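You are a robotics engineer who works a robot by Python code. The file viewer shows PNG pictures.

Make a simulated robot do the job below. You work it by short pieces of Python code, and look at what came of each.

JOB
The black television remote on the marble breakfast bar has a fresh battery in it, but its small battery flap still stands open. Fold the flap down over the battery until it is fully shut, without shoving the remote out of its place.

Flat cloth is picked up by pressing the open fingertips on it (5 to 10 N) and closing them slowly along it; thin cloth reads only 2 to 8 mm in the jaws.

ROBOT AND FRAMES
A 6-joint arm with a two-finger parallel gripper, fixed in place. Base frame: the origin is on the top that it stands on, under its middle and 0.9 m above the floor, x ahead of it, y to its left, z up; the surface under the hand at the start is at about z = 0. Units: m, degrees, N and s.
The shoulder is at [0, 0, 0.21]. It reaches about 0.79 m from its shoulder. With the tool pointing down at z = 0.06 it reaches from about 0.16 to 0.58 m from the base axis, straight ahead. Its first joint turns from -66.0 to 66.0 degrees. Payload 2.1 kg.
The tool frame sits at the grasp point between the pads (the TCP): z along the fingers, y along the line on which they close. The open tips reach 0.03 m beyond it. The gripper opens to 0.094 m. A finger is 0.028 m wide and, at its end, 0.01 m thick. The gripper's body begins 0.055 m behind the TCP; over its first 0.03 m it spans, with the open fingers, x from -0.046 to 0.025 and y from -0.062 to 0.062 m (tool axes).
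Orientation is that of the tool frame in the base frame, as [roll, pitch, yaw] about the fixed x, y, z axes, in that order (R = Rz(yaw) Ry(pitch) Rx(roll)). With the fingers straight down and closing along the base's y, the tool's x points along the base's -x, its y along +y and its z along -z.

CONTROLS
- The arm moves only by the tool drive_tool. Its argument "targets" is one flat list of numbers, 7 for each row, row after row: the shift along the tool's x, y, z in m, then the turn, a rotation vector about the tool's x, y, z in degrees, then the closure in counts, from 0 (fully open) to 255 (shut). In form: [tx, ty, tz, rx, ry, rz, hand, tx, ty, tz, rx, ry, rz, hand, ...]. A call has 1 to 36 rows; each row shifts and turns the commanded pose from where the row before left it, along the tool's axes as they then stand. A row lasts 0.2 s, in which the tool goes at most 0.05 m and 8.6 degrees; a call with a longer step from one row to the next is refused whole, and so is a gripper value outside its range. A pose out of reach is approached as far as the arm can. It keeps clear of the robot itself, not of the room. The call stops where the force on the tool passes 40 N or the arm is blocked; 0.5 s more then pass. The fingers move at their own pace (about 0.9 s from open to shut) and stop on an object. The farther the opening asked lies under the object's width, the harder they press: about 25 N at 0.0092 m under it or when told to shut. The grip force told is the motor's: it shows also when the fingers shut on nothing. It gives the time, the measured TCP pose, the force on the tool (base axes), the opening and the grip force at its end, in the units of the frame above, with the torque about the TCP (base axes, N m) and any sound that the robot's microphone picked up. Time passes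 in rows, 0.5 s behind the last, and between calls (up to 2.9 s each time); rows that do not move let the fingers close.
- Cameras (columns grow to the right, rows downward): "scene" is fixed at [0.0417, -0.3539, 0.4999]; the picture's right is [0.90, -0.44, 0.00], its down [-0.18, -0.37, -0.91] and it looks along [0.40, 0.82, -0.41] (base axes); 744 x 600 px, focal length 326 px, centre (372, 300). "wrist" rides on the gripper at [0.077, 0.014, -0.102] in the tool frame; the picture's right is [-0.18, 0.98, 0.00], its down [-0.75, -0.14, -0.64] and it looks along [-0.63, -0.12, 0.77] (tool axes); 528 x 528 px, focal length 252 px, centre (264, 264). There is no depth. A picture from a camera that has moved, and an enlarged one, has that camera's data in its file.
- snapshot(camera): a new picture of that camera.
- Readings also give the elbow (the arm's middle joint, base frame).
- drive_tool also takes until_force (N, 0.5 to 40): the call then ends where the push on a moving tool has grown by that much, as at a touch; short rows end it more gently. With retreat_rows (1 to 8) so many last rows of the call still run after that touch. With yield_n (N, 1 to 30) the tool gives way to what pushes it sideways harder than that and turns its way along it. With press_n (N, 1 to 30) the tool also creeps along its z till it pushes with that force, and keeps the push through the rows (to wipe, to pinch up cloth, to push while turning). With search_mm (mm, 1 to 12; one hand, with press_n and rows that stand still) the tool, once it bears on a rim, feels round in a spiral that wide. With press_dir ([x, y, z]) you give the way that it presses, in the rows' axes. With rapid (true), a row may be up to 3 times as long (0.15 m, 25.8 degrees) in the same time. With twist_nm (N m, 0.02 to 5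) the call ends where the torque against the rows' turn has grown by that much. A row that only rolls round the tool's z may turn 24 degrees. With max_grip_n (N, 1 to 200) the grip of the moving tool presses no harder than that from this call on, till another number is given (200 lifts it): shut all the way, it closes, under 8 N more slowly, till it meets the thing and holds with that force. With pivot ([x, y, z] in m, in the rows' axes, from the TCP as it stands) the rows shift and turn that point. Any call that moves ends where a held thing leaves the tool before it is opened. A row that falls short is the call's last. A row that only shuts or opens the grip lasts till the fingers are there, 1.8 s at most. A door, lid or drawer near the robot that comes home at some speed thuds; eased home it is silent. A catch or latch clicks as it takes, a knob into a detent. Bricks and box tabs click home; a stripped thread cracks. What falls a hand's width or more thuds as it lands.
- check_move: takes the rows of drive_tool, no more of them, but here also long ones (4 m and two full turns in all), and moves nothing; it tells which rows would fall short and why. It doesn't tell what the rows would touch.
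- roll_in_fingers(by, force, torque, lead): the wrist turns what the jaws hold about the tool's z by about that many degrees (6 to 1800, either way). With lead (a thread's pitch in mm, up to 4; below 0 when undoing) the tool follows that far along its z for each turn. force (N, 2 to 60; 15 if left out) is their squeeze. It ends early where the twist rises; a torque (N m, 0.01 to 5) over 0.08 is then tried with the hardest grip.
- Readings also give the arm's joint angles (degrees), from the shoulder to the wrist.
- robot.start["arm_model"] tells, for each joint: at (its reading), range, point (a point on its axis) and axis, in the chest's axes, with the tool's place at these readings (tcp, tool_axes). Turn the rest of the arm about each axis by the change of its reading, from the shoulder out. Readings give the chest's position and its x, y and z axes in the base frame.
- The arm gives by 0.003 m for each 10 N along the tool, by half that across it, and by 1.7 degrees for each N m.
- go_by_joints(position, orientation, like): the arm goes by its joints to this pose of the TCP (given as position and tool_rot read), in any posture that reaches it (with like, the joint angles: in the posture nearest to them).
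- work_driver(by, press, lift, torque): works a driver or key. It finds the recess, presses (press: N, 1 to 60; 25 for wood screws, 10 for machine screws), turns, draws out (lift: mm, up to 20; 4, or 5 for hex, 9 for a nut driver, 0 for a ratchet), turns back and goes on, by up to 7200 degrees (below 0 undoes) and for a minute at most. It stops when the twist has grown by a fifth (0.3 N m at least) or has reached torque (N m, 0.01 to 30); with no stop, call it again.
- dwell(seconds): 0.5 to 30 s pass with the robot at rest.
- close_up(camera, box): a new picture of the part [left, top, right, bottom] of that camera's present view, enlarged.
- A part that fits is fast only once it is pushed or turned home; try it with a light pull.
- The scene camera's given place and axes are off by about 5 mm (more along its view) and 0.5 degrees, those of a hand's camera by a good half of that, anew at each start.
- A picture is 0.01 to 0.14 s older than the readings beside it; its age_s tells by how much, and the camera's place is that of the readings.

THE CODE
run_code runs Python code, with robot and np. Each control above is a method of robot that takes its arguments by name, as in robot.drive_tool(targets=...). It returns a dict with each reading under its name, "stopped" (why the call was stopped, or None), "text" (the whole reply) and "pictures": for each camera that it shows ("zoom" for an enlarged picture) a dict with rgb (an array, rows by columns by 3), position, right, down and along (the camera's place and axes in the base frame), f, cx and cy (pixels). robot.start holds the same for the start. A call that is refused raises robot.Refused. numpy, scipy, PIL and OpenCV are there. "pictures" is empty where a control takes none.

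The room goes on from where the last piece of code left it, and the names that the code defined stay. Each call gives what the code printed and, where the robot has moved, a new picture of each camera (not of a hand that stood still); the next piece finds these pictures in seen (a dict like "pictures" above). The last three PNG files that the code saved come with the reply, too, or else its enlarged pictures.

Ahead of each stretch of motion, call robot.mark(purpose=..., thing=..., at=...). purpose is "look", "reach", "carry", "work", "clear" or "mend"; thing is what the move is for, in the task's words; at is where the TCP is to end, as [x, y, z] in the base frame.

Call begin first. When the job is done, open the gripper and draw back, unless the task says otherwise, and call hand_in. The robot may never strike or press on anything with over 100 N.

Request:
begin()

```text
The code runs in /workdir/runs/start0.
clock: 0.0
position: [0.2257, 0.2843, 0.2712]
tool_rot: [179.8, 0.1, 180.0]
wrist_force: [0.1, -0.5, -0.3]
ft_torque: [0.0, -0.01, 0.01]
width: 0.0939
grasp_force: 0.1
joint angles: [-51.5, 3.0, 0.0, 88.2, 0.0, 89.9, 51.5]
elbow: [0.0096, 0.0112, 0.4619]
chest position: [-0.0001, -0.0003, 0.2091]
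chest axes: [[1.0, 0.0, 0.0], [0.0, 1.0, 0.0], [0.0, 0.0, 1.0]]
at 0 s; pictures: scene, wrist
```

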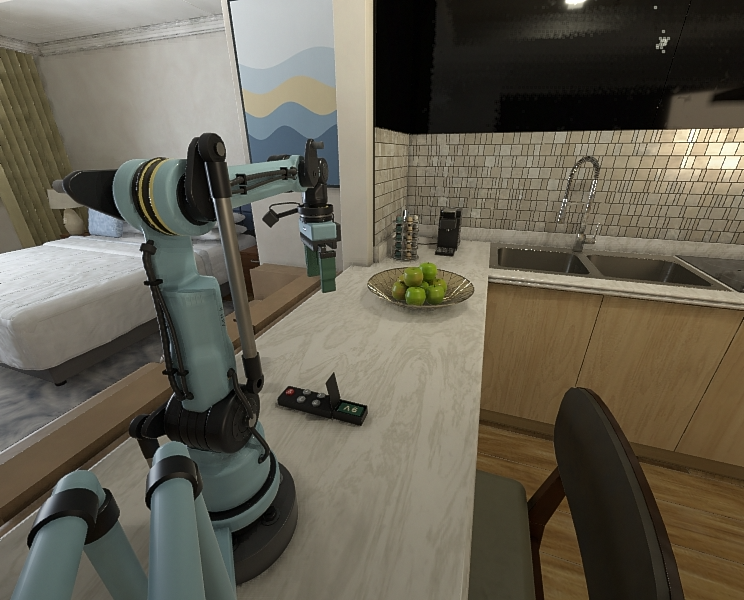

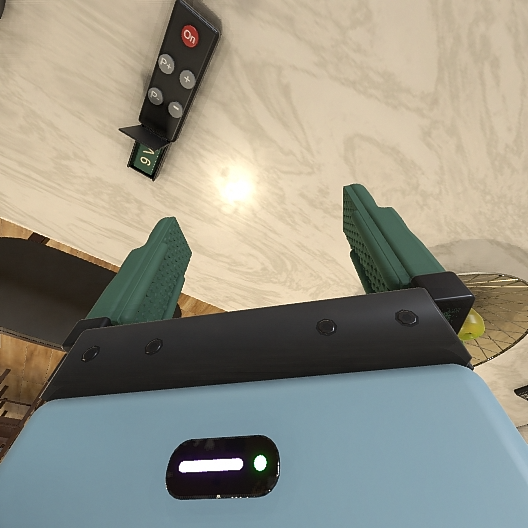

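```python
import numpy as np
from PIL import Image
print(robot.start.keys())
for k,v in robot.start.items():
    if k!='pictures': print(k,v)
for c,p in robot.start['pictures'].items():
    print(c,{k:v for k,v in p.items() if k!='rgb'})
z1=robot.close_up(camera='scene',box=[265,345,385,445])
z2=robot.close_up(camera='wrist',box=[80,0,280,200])
z3=robot.close_up(camera='wrist',box=[105,105,195,195])
for i,z in enumerate([z1,z2,z3]):
    p=z['pictures']['zoom']; print(p['rgb'].shape,{k:v for k,v in p.items() if k!='rgb'})
    Image.fromarray(p['rgb']).save(f'z{i}.png')
```

```text
dict_keys(['stopped', 'text', 'clock', 'position', 'tool_rot', 'wrist_force', 'ft_torque', 'width', 'grasp_force', 'joint angles', 'elbow', 'chest position', 'chest axes', 'pictures', 'arm_model'])
stopped None
text clock: 0.0
position: [0.2257, 0.2843, 0.2712]
tool_rot: [179.8, 0.1, 180.0]
wrist_force: [0.1, -0.5, -0.3]
ft_torque: [0.0, -0.01, 0.01]
width: 0.0939
grasp_force: 0.1
joint angles: [-51.5, 3.0, 0.0, 88.2, 0.0, 89.9, 51.5]
elbow: [0.0096, 0.0112, 0.4619]
chest position: [-0.0001, -0.0003, 0.2091]
chest axes: [[1.0, 0.0, 0.0], [0.0, 1.0, 0.0], [0.0, 0.0, 1.0]]
clock 0.0
position [0.2257, 0.2843, 0.2712]
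tool_rot [179.8, 0.1, 180.0]
wrist_force [0.1, -0.5, -0.3]
ft_torque [0.0, -0.01, 0.01]
width 0.0939
grasp_force 0.1
joint angles [-51.5, 3.0, 0.0, 88.2, 0.0, 89.9, 51.5]
elbow [0.0096, 0.0112, 0.4619]
chest position [-0.0001, -0.0003, 0.2091]
chest axes [[1.0, 0.0, 0.0], [0.0, 1.0, 0.0], [0.0, 0.0, 1.0]]
arm_model {'at': [-51.53, 2.96, 0.0, 88.18, 0.03, 89.86, 51.5], 'range': [[-64.0, 64.0], [-52.0, 84.0], [0.0, 0.0], [28.0, 167.0], [-164.0, 164.0], [-115.0, 115.0], [-172.0, 172.0]], 'point': [[0.0, 0.0, -0.11], [0.0, 0.0, 0.0], [0.0024, 0.003, 0.0749], [0.008, 0.0101, 0.2497], [0.1635, 0.2057, 0.2576], [0.2257, 0.284, 0.2576], [0.2257, 0.2842, 0.1966]], 'axis': [[0.0, 0.0, -1.0], [0.0, 0.0, 0.0], [0.0, 0.0, 0.0], [0.0, 0.0, 0.0], [0.6221, 0.783, 0.0], [-0.7829, 0.6221, 0.0005], [0.0011, 0.0022, -1.0]], 'slides': [False, False, False, False, False, False, False], 'tcp': [0.2259, 0.2845, 0.0616], 'tool_axes': [[-1.0, -0.0005, -0.0011], [-0.0005, 1.0, 0.0022], [0.0011, 0.0022, -1.0]]}
scene {'position': array([ 0.0417, -0.3539,  0.4999]), 'right': array([ 0.9  , -0.436,  0.   ]), 'down': array([-0.1771, -0.3657, -0.9137]), 'along': array([ 0.3984,  0.8223, -0.4063]), 'f': 325.7, 'cx': 372.0, 'cy': 300.0, 'age_s': 0.085}
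wrist {'position': array([0.1481, 0.2997, 0.3727]), 'right': array([0.1849, 0.9828, 0.0014]), 'down': array([ 0.7521, -0.1424,  0.6435]), 'along': array([ 0.6326, -0.118 , -0.7655]), 'f': 251.8, 'cx': 264.0, 'cy': 264.0, 'age_s': 0.099}
(600, 744, 3) {'position': array([ 0.0417, -0.3539,  0.4999]), 'right': array([ 0.9  , -0.436,  0.   ]), 'down': array([-0.1771, -0.3657, -0.9137]), 'along': array([ 0.3984,  0.8223, -0.4063]), 'f': 1954.5, 'cx': 654.0, 'cy': -270.0, 'age_s': 0.085}
(528, 528, 3) {'position': array([0.1481, 0.2997, 0.3727]), 'right': array([0.1849, 0.9828, 0.0014]), 'down': array([ 0.7521, -0.1424,  0.6435]), 'along': array([ 0.6326, -0.118 , -0.7655]), 'f': 664.9, 'cx': 485.8, 'cy': 697.0, 'age_s': 0.099}
(528, 528, 3) {'position': array([0.1481, 0.2997, 0.3727]), 'right': array([0.1849, 0.9828, 0.0014]), 'down': array([ 0.7521, -0.1424,  0.6435]), 'along': array([ 0.6326, -0.118 , -0.7655]), 'f': 1477.5, 'cx': 932.8, 'cy': 932.8, 'age_s': 0.099}
at 0 s; pictures: z0.png, z1.png, z2.png
```

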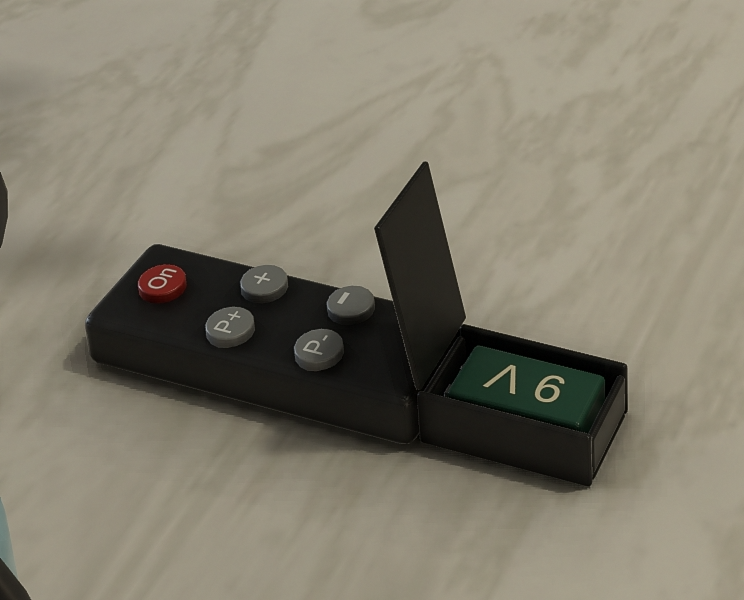

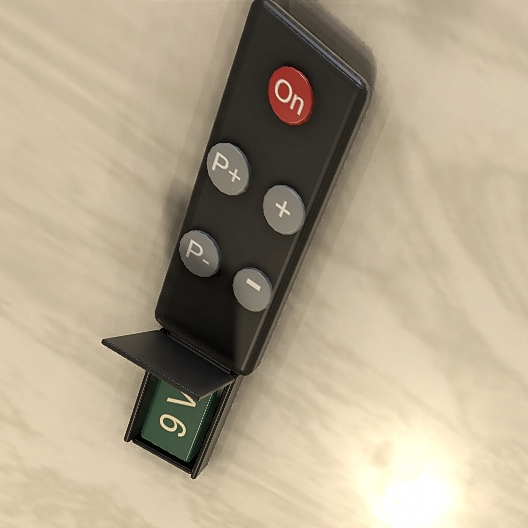

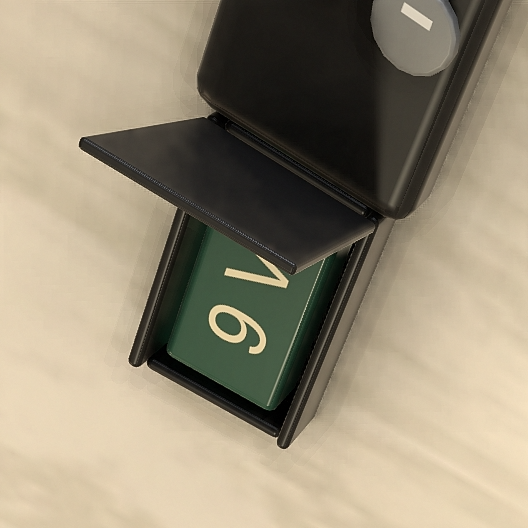

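```python
def ray(p,uv):
    d=np.array(p['along'])+np.array(p['right'])*(uv[0]-p['cx'])/p['f']+np.array(p['down'])*(uv[1]-p['cy'])/p['f']
    return np.array(p['position']),d/np.linalg.norm(d)
def tri(*rs):
    A=np.zeros((3,3));b=np.zeros(3)
    for o,d in rs:
        M=np.eye(3)-np.outer(d,d);A+=M;b+=M@o
    x=np.linalg.solve(A,b)
    return x,[np.linalg.norm(np.cross(x-o,d)) for o,d in rs]
def onz(p,uv,z):
    o,d=ray(p,uv);return o+d*(z-o[2])/d[2]
def proj(p,X):
    v=np.array(X)-p['position'];w=v@p['along']
    return np.array([p['cx']+p['f']*(v@p['right'])/w,p['cy']+p['f']*(v@p['down'])/w])
S=z1['pictures']['zoom'];W1=z2['pictures']['zoom'];W2=z3['pictures']['zoom']
np.set_printoptions(precision=4,suppress=True)
pts={'ftn':((377,228),W2,(81,143)),'ftf':((426,162),W2,(294,270)),'hn':((418,390),W2,(212,118)),'hf':((465,322),W2,(376,222)),
'en':((591,434),W2,(135,364)),'ef':((627,364),W2,(283,446)),'on':((162,279),W1,(290,96)),'P+':((230,323),W1,(227,169)),'+':((263,280),W1,(283,210)),'P-':((318,346),W1,(198,254)),'-':((350,300),W1,(252,290))}
P={}
for k,(a,W,b) in pts.items():
    x,e=tri(ray(S,a),ray(W,b));P[k]=x;print(k,x,np.round(e,4))
print('bottom',onz(S,(591,485),0),onz(S,(418,441),0),onz(S,(92,360),0))
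for a,b in [('ftn','ftf'),('hn','hf'),('en','ef'),('hn','ftn'),('hf','ftf'),('hn','en'),('hf','ef')]:
    d=P[b]-P[a];print(a,b,d,np.linalg.norm(d),np.degrees(np.arctan2(d[1],d[0])))
```

```text
ftn [0.1818 0.1469 0.095 ] [0.0028 0.0028]
ftf [0.2078 0.1729 0.095 ] [0.003 0.003]
hn [0.19   0.1403 0.0297] [0.0029 0.0029]
hf [0.2157 0.1649 0.0293] [0.0034 0.0034]
en [0.234  0.0972 0.0285] [0.0033 0.0033]
ef [0.2585 0.1216 0.0283] [0.0034 0.0034]
on [0.125  0.2293 0.0342] [0.0025 0.0025]
P+ [0.141  0.1963 0.0335] [0.0027 0.0027]
+ [0.1576 0.2133 0.0335] [0.0026 0.0026]
P- [0.1653 0.1718 0.0333] [0.0026 0.0026]
- [0.1822 0.1891 0.0336] [0.0028 0.0028]
bottom [ 0.2399  0.1038 -0.    ] [0.1942 0.1482 0.    ] [0.1006 0.238  0.    ]
ftn ftf [ 0.0259  0.026  -0.    ] 0.036739148761253955 45.07353321835822
hn hf [ 0.0257  0.0246 -0.0004] 0.03561230516573917 43.78486343518899
en ef [ 0.0244  0.0244 -0.0002] 0.03451451836094814 44.92029703558815
hn ftn [-0.0082  0.0066  0.0654] 0.0662076513545607 141.0664522332115
hf ftf [-0.0079  0.008   0.0657] 0.06666798055250836 134.8595982437993
hn en [ 0.044  -0.0431 -0.0011] 0.06162757547066218 -44.383740356838466
hf ef [ 0.0428 -0.0434 -0.001 ] 0.06091581077049627 -45.40066482634931
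at 0 s; pictures: none, as the robot has not moved
```

```python
from scipy.spatial.transform import Rotation as Rot, Slerp
g=robot.close_up(camera='scene',box=[270,200,370,300])['pictures']['zoom']
Image.fromarray(g['rgb']).save('g.png')
g2=robot.close_up(camera='wrist',box=[60,150,480,350])['pictures']['zoom']
Image.fromarray(g2['rgb']).save('g2.png')
def Rm(rpy): return Rot.from_euler('xyz',rpy,degrees=True)
def rows_from(p0,R0,poses):
    out=[];p=np.array(p0,float);R=R0
    for q,Rq,h in poses:
        d=R.inv().apply(np.array(q)-p);rv=(R.inv()*Rq).as_rotvec(degrees=True)
        out+=[*map(float,d),*map(float,rv),int(round(h))];p=np.array(q,float);R=Rq
    return out
# scene-only heights, with the base on z=0
for nm,b,t in [('end',(591,485),(591,434)),('hinge',(418,441),(418,392))]:
    B=onz(S,b,0);o,d=ray(S,t);k=((B-o)[:2]@d[:2])/(d[:2]@d[:2]);print(nm,B,o+k*d)
u=np.array([1,-1,0])/2**.5;v=np.array([1,1,0])/2**.5
H=np.array([0.203,0.153,0.027])
Rw=Rm([180,0,225])
p0=np.array(robot.start['position']);R0=Rm(robot.start['tool_rot'])
hover=H-0.048*u;hover[2]=0.155
n=10;sl=Slerp([0,1],Rot.concatenate([R0,Rw]))
poses=[]
for i in range(1,n+1):
    t=i/n;s=0.5*t+0.5*(3*t*t-2*t**3)
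    poses.append((p0+(hover-p0)*s,sl(s),min(255,255*i/6)))
rows=rows_from(p0,R0,poses)
print(hover);print(np.array(rows).reshape(-1,7))
print(robot.check_move(targets=rows)['text'])
```

```text
end [ 0.2399  0.1038 -0.    ] [0.2401 0.1036 0.0224]
hinge [0.1942 0.1482 0.    ] [0.1952 0.1479 0.0217]
[0.1691 0.1869 0.155 ]
[[  0.0036  -0.0063   0.0074   0.0096   0.0111  -2.88    42.    ]
 [  0.0054  -0.0083   0.0102   0.0132   0.0153  -3.96    85.    ]
 [  0.0072  -0.0096   0.0123   0.0159   0.0184  -4.77   128.    ]
 [  0.0089  -0.0099   0.0137   0.0177   0.0205  -5.31   170.    ]
 [  0.0103  -0.0095   0.0144   0.0186   0.0215  -5.58   212.    ]
 [  0.0111  -0.0085   0.0144   0.0186   0.0215  -5.58   255.    ]
 [  0.0113  -0.007    0.0137   0.0177   0.0205  -5.31   255.    ]
 [  0.0107  -0.0053   0.0123   0.0159   0.0184  -4.77   255.    ]
 [  0.0092  -0.0037   0.0102   0.0132   0.0153  -3.96   255.    ]
 [  0.0069  -0.0022   0.0074   0.0096   0.0111  -2.88   255.    ]]
every row is in reach
at 0 s; pictures: scene, wrist, g.png, g2.png
```

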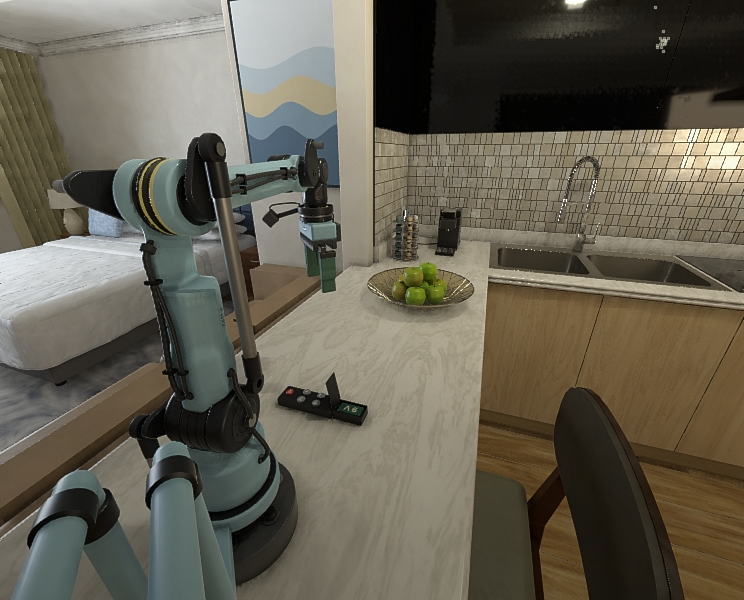

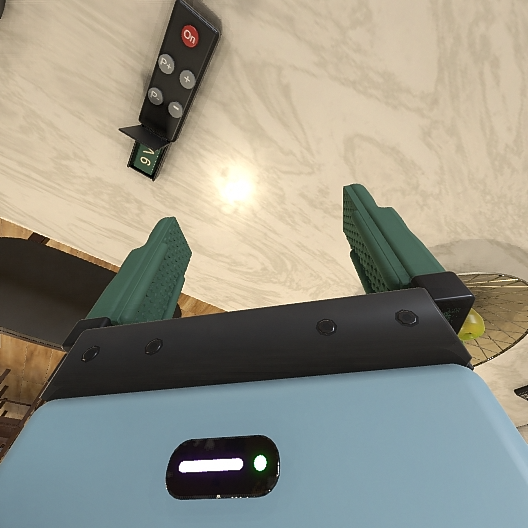

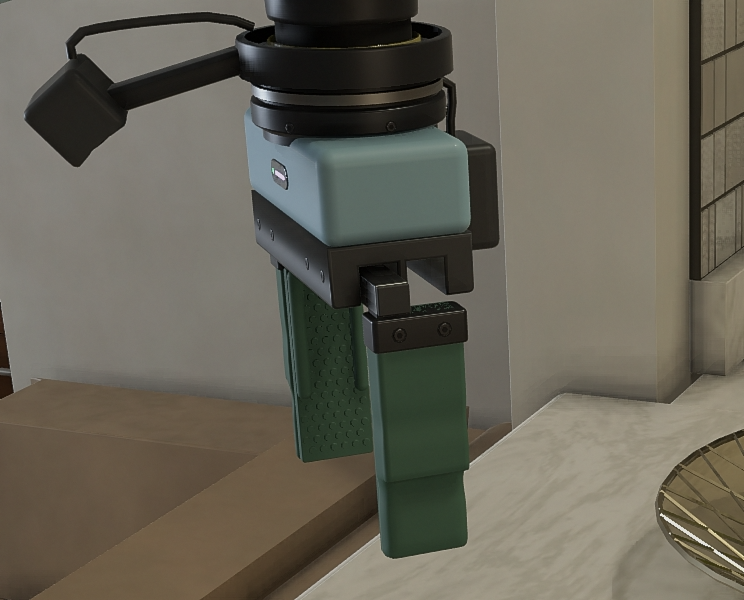

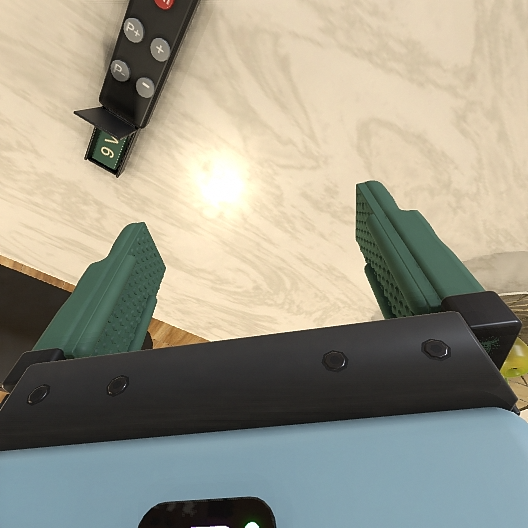

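```python
robot.mark(purpose='reach',thing='battery flap of the remote',at=[float(x) for x in hover])
r=robot.drive_tool(targets=rows)
print(r['text'])
A=robot.close_up(camera='wrist',box=[130,100,370,340])['pictures']['zoom']
Image.fromarray(A['rgb']).save('a.png')
B=robot.close_up(camera='scene',box=[260,315,390,445])['pictures']['zoom']
Image.fromarray(B['rgb']).save('b.png')
for k in P: print(k,proj(A,P[k]))
```

```text
clock: 2.5
position: [0.1699, 0.1868, 0.1533]
tool_rot: [179.9, 0.0, -135.1]
wrist_force: [0.2, -0.2, 0.6]
ft_torque: [-0.01, -0.03, -0.02]
width: 0.0
grasp_force: 19.0
joint angles: [-47.7, -18.4, 0.0, 112.8, 0.1, 89.9, 2.8]
elbow: [-0.0531, -0.0574, 0.4468]
joints allow a turn about the tool's z of: [170.0, -170.0]
chest position: [-0.0001, -0.0003, 0.2091]
chest axes: [[1.0, 0.0, 0.0], [0.0, 1.0, 0.0], [0.0, 0.0, 1.0]]
ftn [159.4222 187.1983]
ftf [196.2638 289.5009]
hn [165.8561 127.6778]
hf [191.6741 211.2118]
en [ 22.8935 157.6604]
ef [ 61.1975 233.2802]
on [450.0029 121.4857]
P+ [356.3259 106.2965]
+ [363.8558 167.3245]
P- [266.894  123.4232]
- [280.4285 183.5316]
at 3 s; pictures: scene, wrist, a.png, b.png
```

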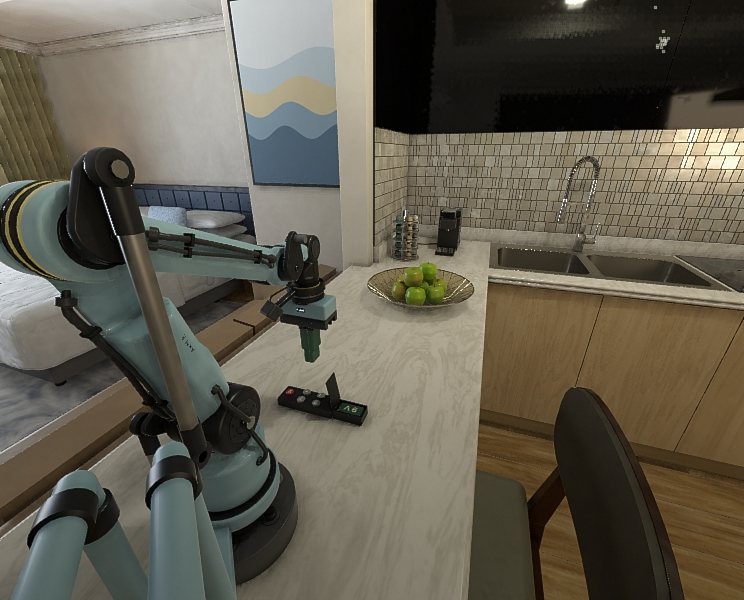

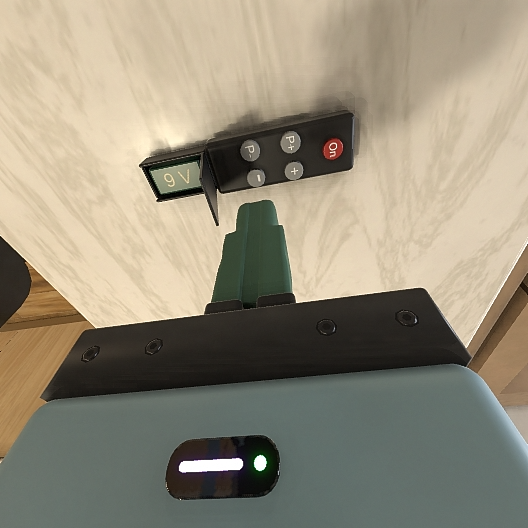

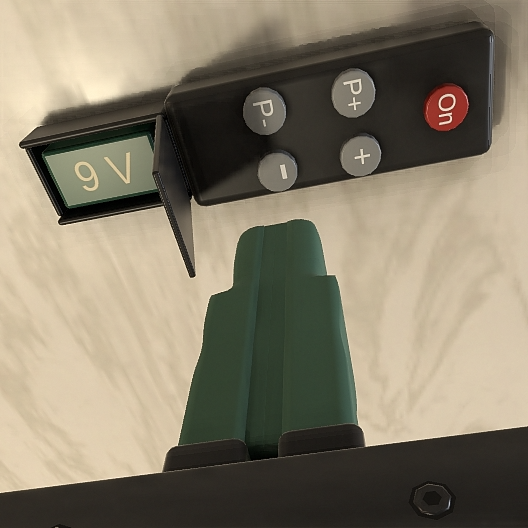

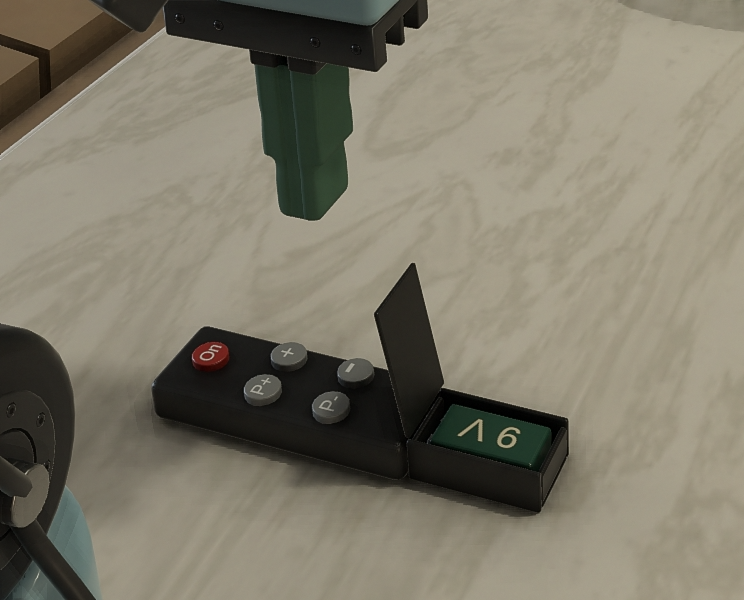

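```python
from scipy.optimize import least_squares
obsA={'ftn':(156,171),'ftf':(192,276),'hn':(163,113),'hf':(190,197),'en':(22,146),'ef':(60,223),'on':(446,107),'P+':(353,95),'+':(360,156),'P-':(264,112),'-':(277,172)}
keys=list(pts)
p1=np.array(r['position']);R1=Rm(r['tool_rot'])
def adj(p,dp,dr):
    q=dict(p);R=Rot.from_rotvec(dr)
    q['position']=np.array(p['position'])+dp
    for k in('right','down','along'):q[k]=R.apply(p[k])
    return q
def cams(x):
    sc=lambda p:adj(p,x[0:3],x[3:6])
    wr=lambda p,R:adj(p,R.apply(x[6:9]),R.apply(x[9:12]))
    return sc,wr
def res(x):
    sc,wr=cams(x);o=[]
    o+=list(x[0:3]/0.005)+list(x[3:6]/np.radians(.5))+list(x[6:9]/0.003)+list(x[9:12]/np.radians(.3))
    for i,k in enumerate(keys):
        X=x[12+3*i:15+3*i];a,W,b=pts[k]
        o+=list((proj(sc(S),X)-a)/3)+list((proj(wr(W,R0),X)-b)/(W['f']/400))+list((proj(wr(A,R1),X)-obsA[k])/2)
    for t,uv in [((.014,.01,.03),(278,214)),((.014,-.01,.03),(319,222)),((-.014,-.01,.03),(349,189))]:
        o+=list((proj(sc(B),p1+R1.apply(t))-uv)/4)
    for t,uv in [((.014,-.057,.03),(384,559)),((-.014,-.057,.03),(468,546)),((.014,.047,.03),(301,462))]:
        o+=list((proj(sc(g),p0+R0.apply(t))-uv)/5)
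    o+=list((proj(wr(A,R1),p1+R1.apply((.014,0,.03)))-(276,222))/4)
    return np.array(o)
x0=np.concatenate([np.zeros(12)]+[P[k] for k in keys])
f=least_squares(res,x0);x=f.x
print(x[:12],f.cost);print(np.round(f.fun[-14:],1))
Q={k:x[12+3*i:15+3*i] for i,k in enumerate(keys)}
for k in Q:print(k,Q[k])
sc,wr=cams(x)
E=Q['en'];o,d=ray(sc(S),(591,485));k=((E-o)[:2]@d[:2])/(d[:2]@d[:2]);print('bottom',o+k*d)
Hc=(Q['hn']+Q['hf'])/2;T=(Q['ftn']+Q['ftf'])/2;Ec=(Q['en']+Q['ef'])/2
print(Hc,T,Ec,np.linalg.norm(T-Hc),np.linalg.norm(Ec-Hc))
ax=Ec-Q['on'];print(np.degrees(np.arctan2(ax[1],ax[0])), np.degrees(np.arctan2((T-Hc)[2],(T-Hc)@u)))
```

```text
[-0.0008 -0.0009 -0.0028 -0.004   0.0075 -0.0003 -0.0014  0.0007  0.0006
 -0.001  -0.0003  0.0002] 3.700007256798988
[ 0.   0.1  0.2  0.4  0.4 -0.3  0.6  0.3 -0.4 -0.  -0.1  0.1  0.5  0.3]
ftn [0.1811 0.1455 0.0885]
ftf [0.2076 0.1718 0.0885]
hn [0.1891 0.1387 0.0221]
hf [0.215  0.1638 0.0213]
en [0.2335 0.0957 0.0216]
ef [0.2584 0.1204 0.0213]
on [0.1234 0.2291 0.0256]
P+ [0.1398 0.1959 0.026 ]
+ [0.1567 0.213  0.0256]
P- [0.1645 0.1709 0.0258]
- [0.1816 0.1884 0.0258]
bottom [ 0.2333  0.0958 -0.0006]
[0.202  0.1513 0.0217] [0.1944 0.1586 0.0885] [0.246  0.108  0.0214] 0.0676225295909464 0.06162589195471332
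-44.644026563742656 99.04892094338409
at 3 s; pictures: none, as the robot has not moved
```

```python
a=np.radians(-44.7);u=np.array([np.cos(a),np.sin(a),0]);v=np.array([-u[1],u[0],0])
H=np.array([0.2020,0.1514,0.023])
def tcp(s,z): # leading lower edge of the shut tips at (s along the remote, z)
    q=H+(s-0.010)*u;q[2]=z+0.030;return q
def arc(th):
    rr=0.054+0.003*min(th,90)/90;t=np.radians(th)
    return tcp(rr*np.cos(t),H[2]+rr*np.sin(t))
pre=[tcp(-0.036,0.114),tcp(-0.032,0.101),tcp(-0.027,0.090),tcp(-0.022,0.083),tcp(-0.016,0.080)]
ar=[arc(t) for t in (101,96,91,86,80,74,68,62,56,50)]
path=pre+ar
print(np.array(path))
robot.mark(purpose='work',thing='battery flap of the remote',at=[float(x) for x in path[-1]])
r=robot.drive_tool(targets=rows_from(r['position'],Rm(r['tool_rot']),[(q,Rw,255) for q in path]))
print(r['text'])
def look():
    A=robot.close_up(camera='wrist',box=[140,80,400,340])['pictures']['zoom']
    Image.fromarray(A['rgb']).save('a.png')
    B=robot.close_up(camera='scene',box=[265,345,385,445])['pictures']['zoom']
    Image.fromarray(B['rgb']).save('b.png')
    return A,B
A2,B2=look()
```

```text
[[0.1693 0.1838 0.144 ]
 [0.1721 0.1809 0.131 ]
 [0.1757 0.1774 0.12  ]
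 [0.1793 0.1739 0.113 ]
 [0.1835 0.1697 0.11  ]
 [0.1872 0.1661 0.109 ]
 [0.1907 0.1626 0.1097]
 [0.1942 0.1591 0.11  ]
 [0.1977 0.1556 0.1097]
 [0.2019 0.1515 0.1088]
 [0.206  0.1475 0.1073]
 [0.2099 0.1436 0.1052]
 [0.2136 0.1399 0.1025]
 [0.2171 0.1365 0.0993]
 [0.2203 0.1333 0.0956]]
clock: 5.9
position: [0.2203, 0.1334, 0.0984]
tool_rot: [179.9, 0.1, -135.2]
wrist_force: [-0.3, -0.7, 0.0]
ft_torque: [-0.01, 0.0, -0.03]
width: 0.0
grasp_force: 19.8
joint angles: [-31.0, -7.3, 0.0, 131.0, 0.2, 90.0, -13.8]
elbow: [-0.0267, -0.0177, 0.4598]
joints allow a turn about the tool's z of: [180.0, -150.0]
chest position: [-0.0001, -0.0003, 0.2091]
chest axes: [[1.0, 0.0, 0.0], [0.0, 1.0, 0.0], [0.0, 0.0, 1.0]]
at 6 s; pictures: scene, wrist, a.png, b.png
```

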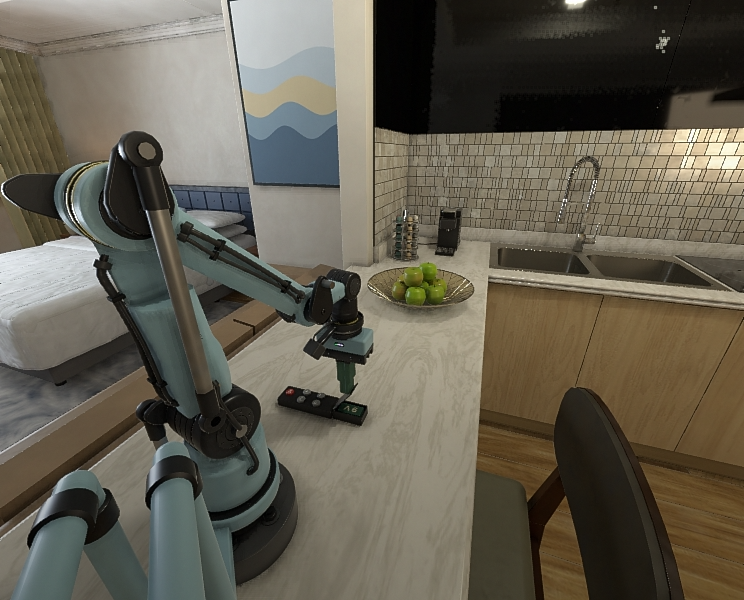

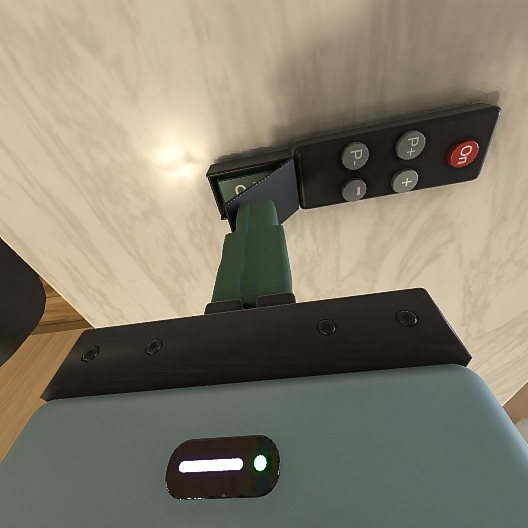

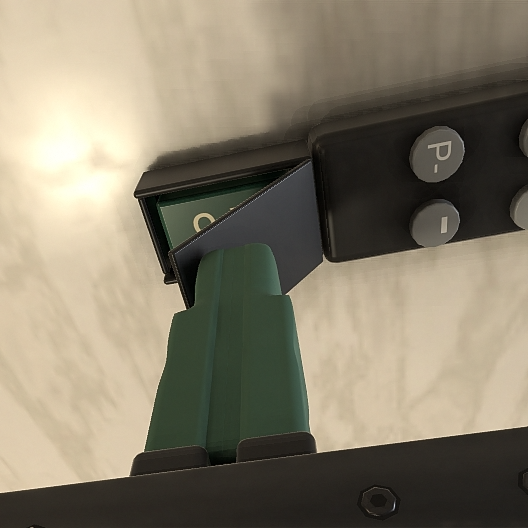

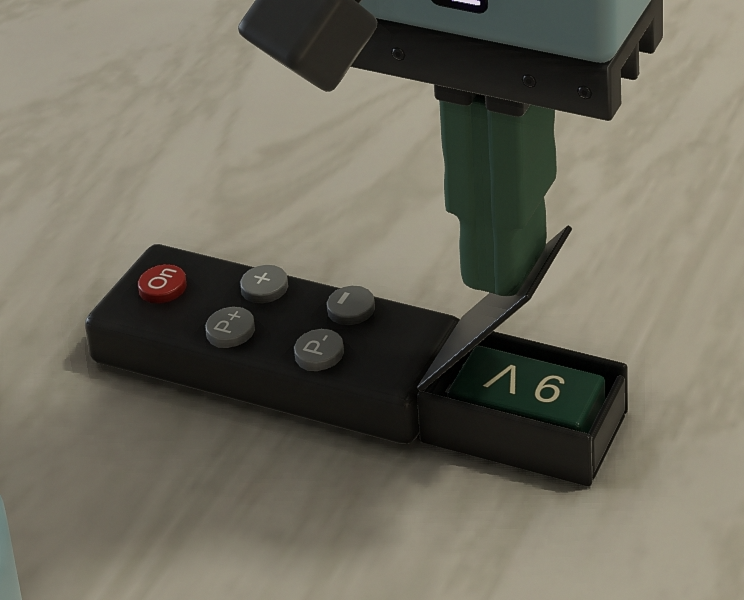

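```python
path=[arc(t) for t in (46,41,36,31,26,21,16,12,9)]
e=path[-1].copy()
for z in np.arange(e[2]-0.002,0.0495,-0.0015):
    q=e.copy();q[2]=z;path.append(q)
print(np.array(path))
robot.mark(purpose='work',thing='battery flap of the remote',at=[float(e[0]),float(e[1]),0.053])
r=robot.drive_tool(targets=rows_from(r['position'],Rm(r['tool_rot']),[(q,Rw,255) for q in path]),until_force=7)
print(r['text'])
A3,B3=look()
```

```text
[[0.2223 0.1313 0.0929]
 [0.2246 0.129  0.0893]
 [0.2266 0.127  0.0854]
 [0.2284 0.1253 0.0813]
 [0.2299 0.1237 0.0771]
 [0.2312 0.1225 0.0726]
 [0.2322 0.1216 0.068 ]
 [0.2327 0.121  0.0643]
 [0.233  0.1207 0.0615]
 [0.233  0.1207 0.0595]
 [0.233  0.1207 0.058 ]
 [0.233  0.1207 0.0565]
 [0.233  0.1207 0.055 ]
 [0.233  0.1207 0.0535]
 [0.233  0.1207 0.052 ]
 [0.233  0.1207 0.0505]]
clock: 9.4
position: [0.2343, 0.1214, 0.0552]
tool_rot: [-180.0, -0.4, -134.8]
wrist_force: [0.4, -0.6, 0.5]
ft_torque: [0.0, 0.02, 0.02]
width: 0.0
grasp_force: 19.7
joint angles: [-27.5, 5.5, 0.0, 146.2, -0.2, 90.4, -17.8]
elbow: [0.0219, 0.009, 0.4564]
joints allow a turn about the tool's z of: [190.0, -150.0]
chest position: [-0.0001, -0.0003, 0.2091]
chest axes: [[1.0, 0.0, 0.0], [0.0, 1.0, 0.0], [0.0, 0.0, 1.0]]
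heard: click
stopped in row 15: the force on the tool changed by as much as was asked; the commanded pose now lies on the row's line, as far along as the tool got
at 9 s; pictures: scene, wrist, a.png, b.png
```

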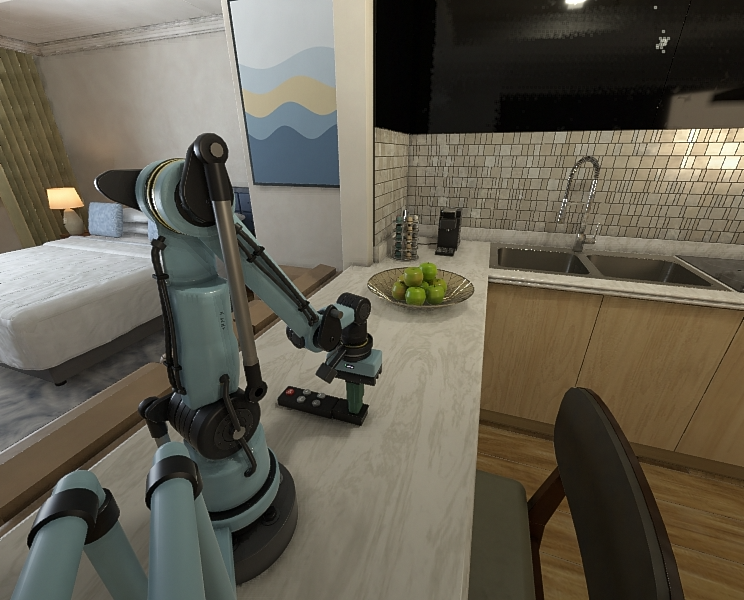

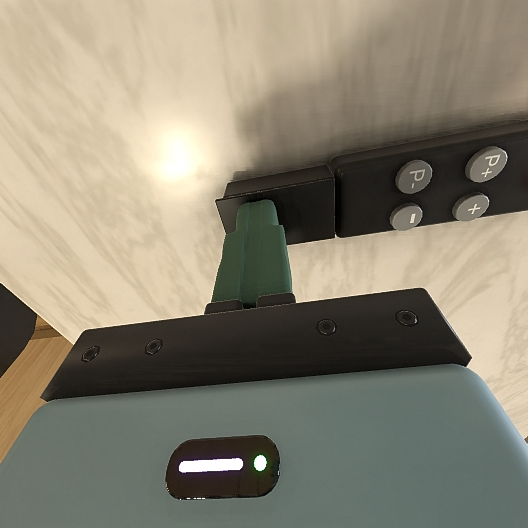

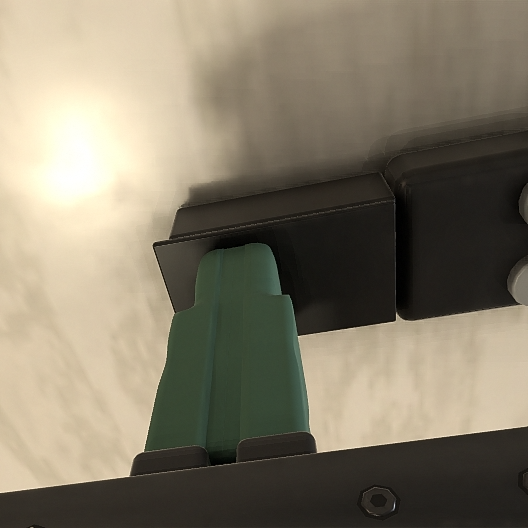

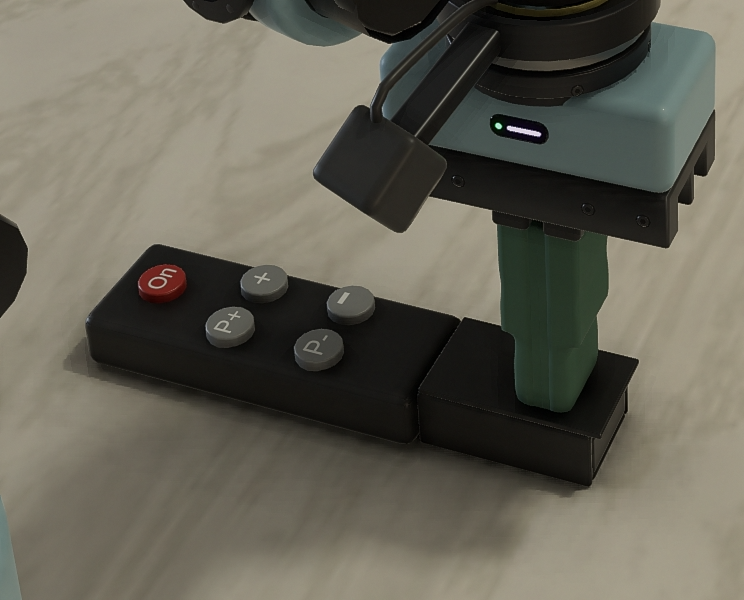

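```python
R3=Rm(r['tool_rot'])
for nm,a_,b_ in [('free near',(600,435),(154,243)),('hinge near',(418,390),(394,200)),('hinge far',(463,319),(396,321))]:
    print(nm,*tri(ray(sc(B3),a_),ray(wr(A3,R3),b_)))
C=robot.close_up(camera='wrist',box=[205,150,345,250])['pictures']['zoom'];Image.fromarray(C['rgb']).save('a.png')
D=robot.close_up(camera='scene',box=[325,390,375,430])['pictures']['zoom'];Image.fromarray(np.uint8(255*(D['rgb']/255.)**0.55)).save('b.png')
```

```text
free near [0.2341 0.0899 0.0258] [np.float64(0.00037121618421254496), np.float64(0.00037121618421257716)]
hinge near [0.1878 0.1349 0.0264] [np.float64(0.00011477009185033889), np.float64(0.00011477009185034944)]
hinge far [0.215  0.1637 0.0237] [np.float64(0.0001685339190303092), np.float64(0.0001685339190303532)]
at 9 s; pictures: a.png, b.png
```

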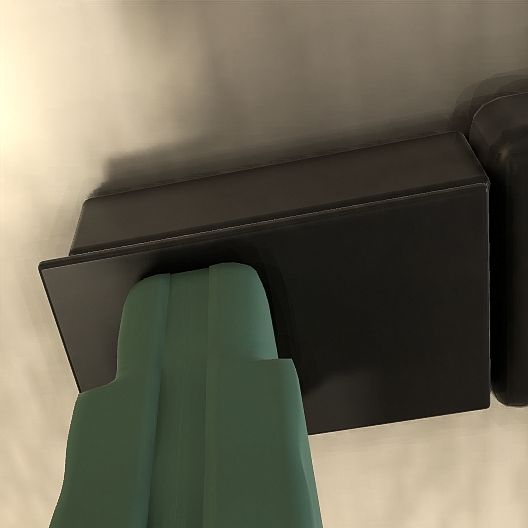

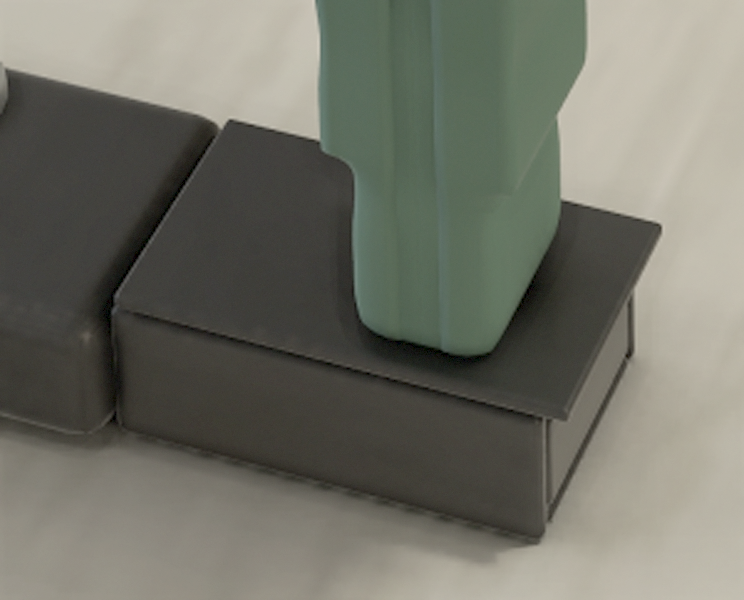

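```python
p=np.array(r['position'])
dz=[0.008,0.024,0.048,0.075,0.10,0.118,0.128];hs=[255,255,190,120,50,0,0]
robot.mark(purpose='clear',thing='battery flap of the remote',at=[float(p[0]),float(p[1]),float(p[2]+dz[-1])])
r=robot.drive_tool(targets=rows_from(p,R3,[(p+[0,0,d],R3,h) for d,h in zip(dz,hs)]))
print(r['text'])
A4,B4=look()
D=robot.close_up(camera='scene',box=[325,390,375,430])['pictures']['zoom'];Image.fromarray(np.uint8(255*(D['rgb']/255.)**0.55)).save('c.png')
```

```text
clock: 11.2
position: [0.23, 0.1207, 0.1828]
tool_rot: [-179.6, -0.2, -134.7]
wrist_force: [-0.3, 0.3, 0.8]
ft_torque: [-0.01, 0.0, -0.02]
width: 0.0942
grasp_force: 0.1
joint angles: [-28.0, -18.5, 0.0, 105.8, -0.5, 90.1, -17.3]
elbow: [-0.0693, -0.0377, 0.4466]
joints allow a turn about the tool's z of: [190.0, -150.0]
chest position: [-0.0001, -0.0003, 0.2091]
chest axes: [[1.0, 0.0, 0.0], [0.0, 1.0, 0.0], [0.0, 0.0, 1.0]]
at 11 s; pictures: scene, wrist, a.png, b.png, c.png
```

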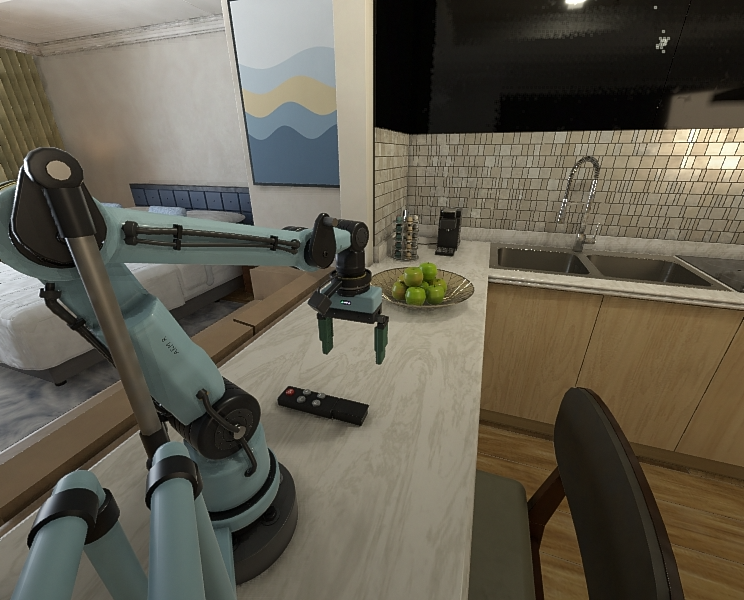

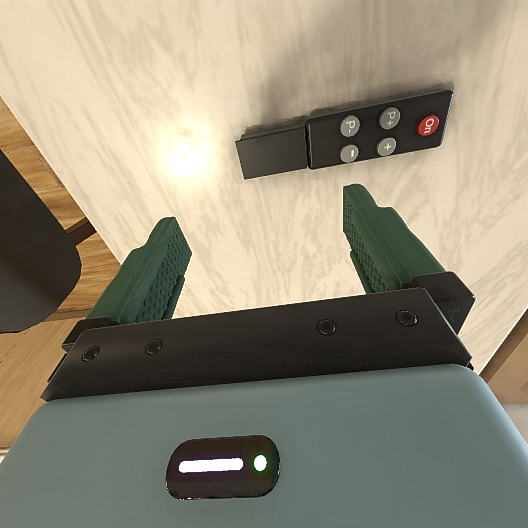

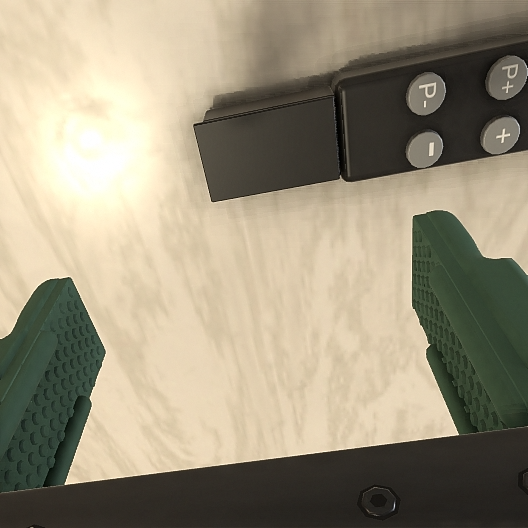

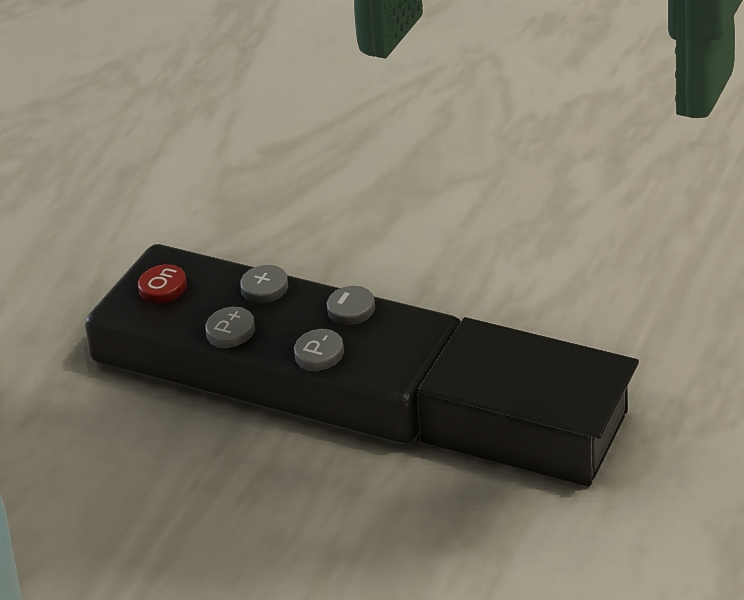

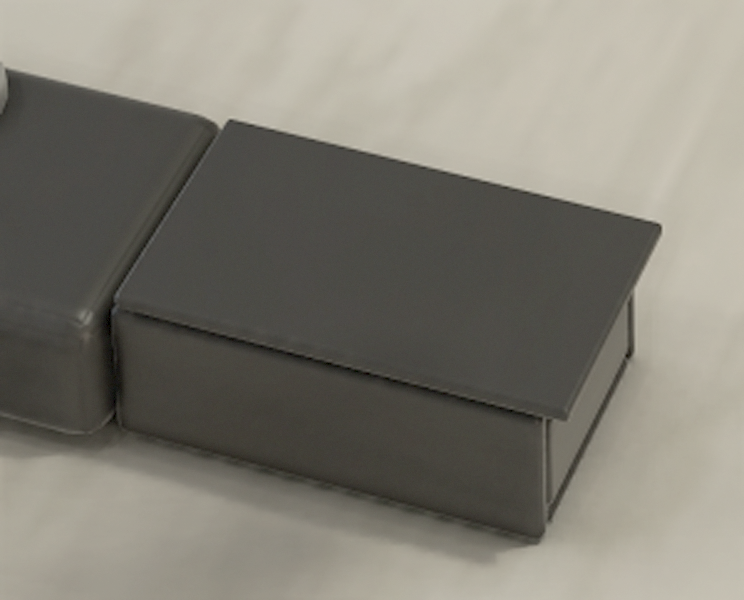

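Request:
hand_in()

```text
Handed in.
```

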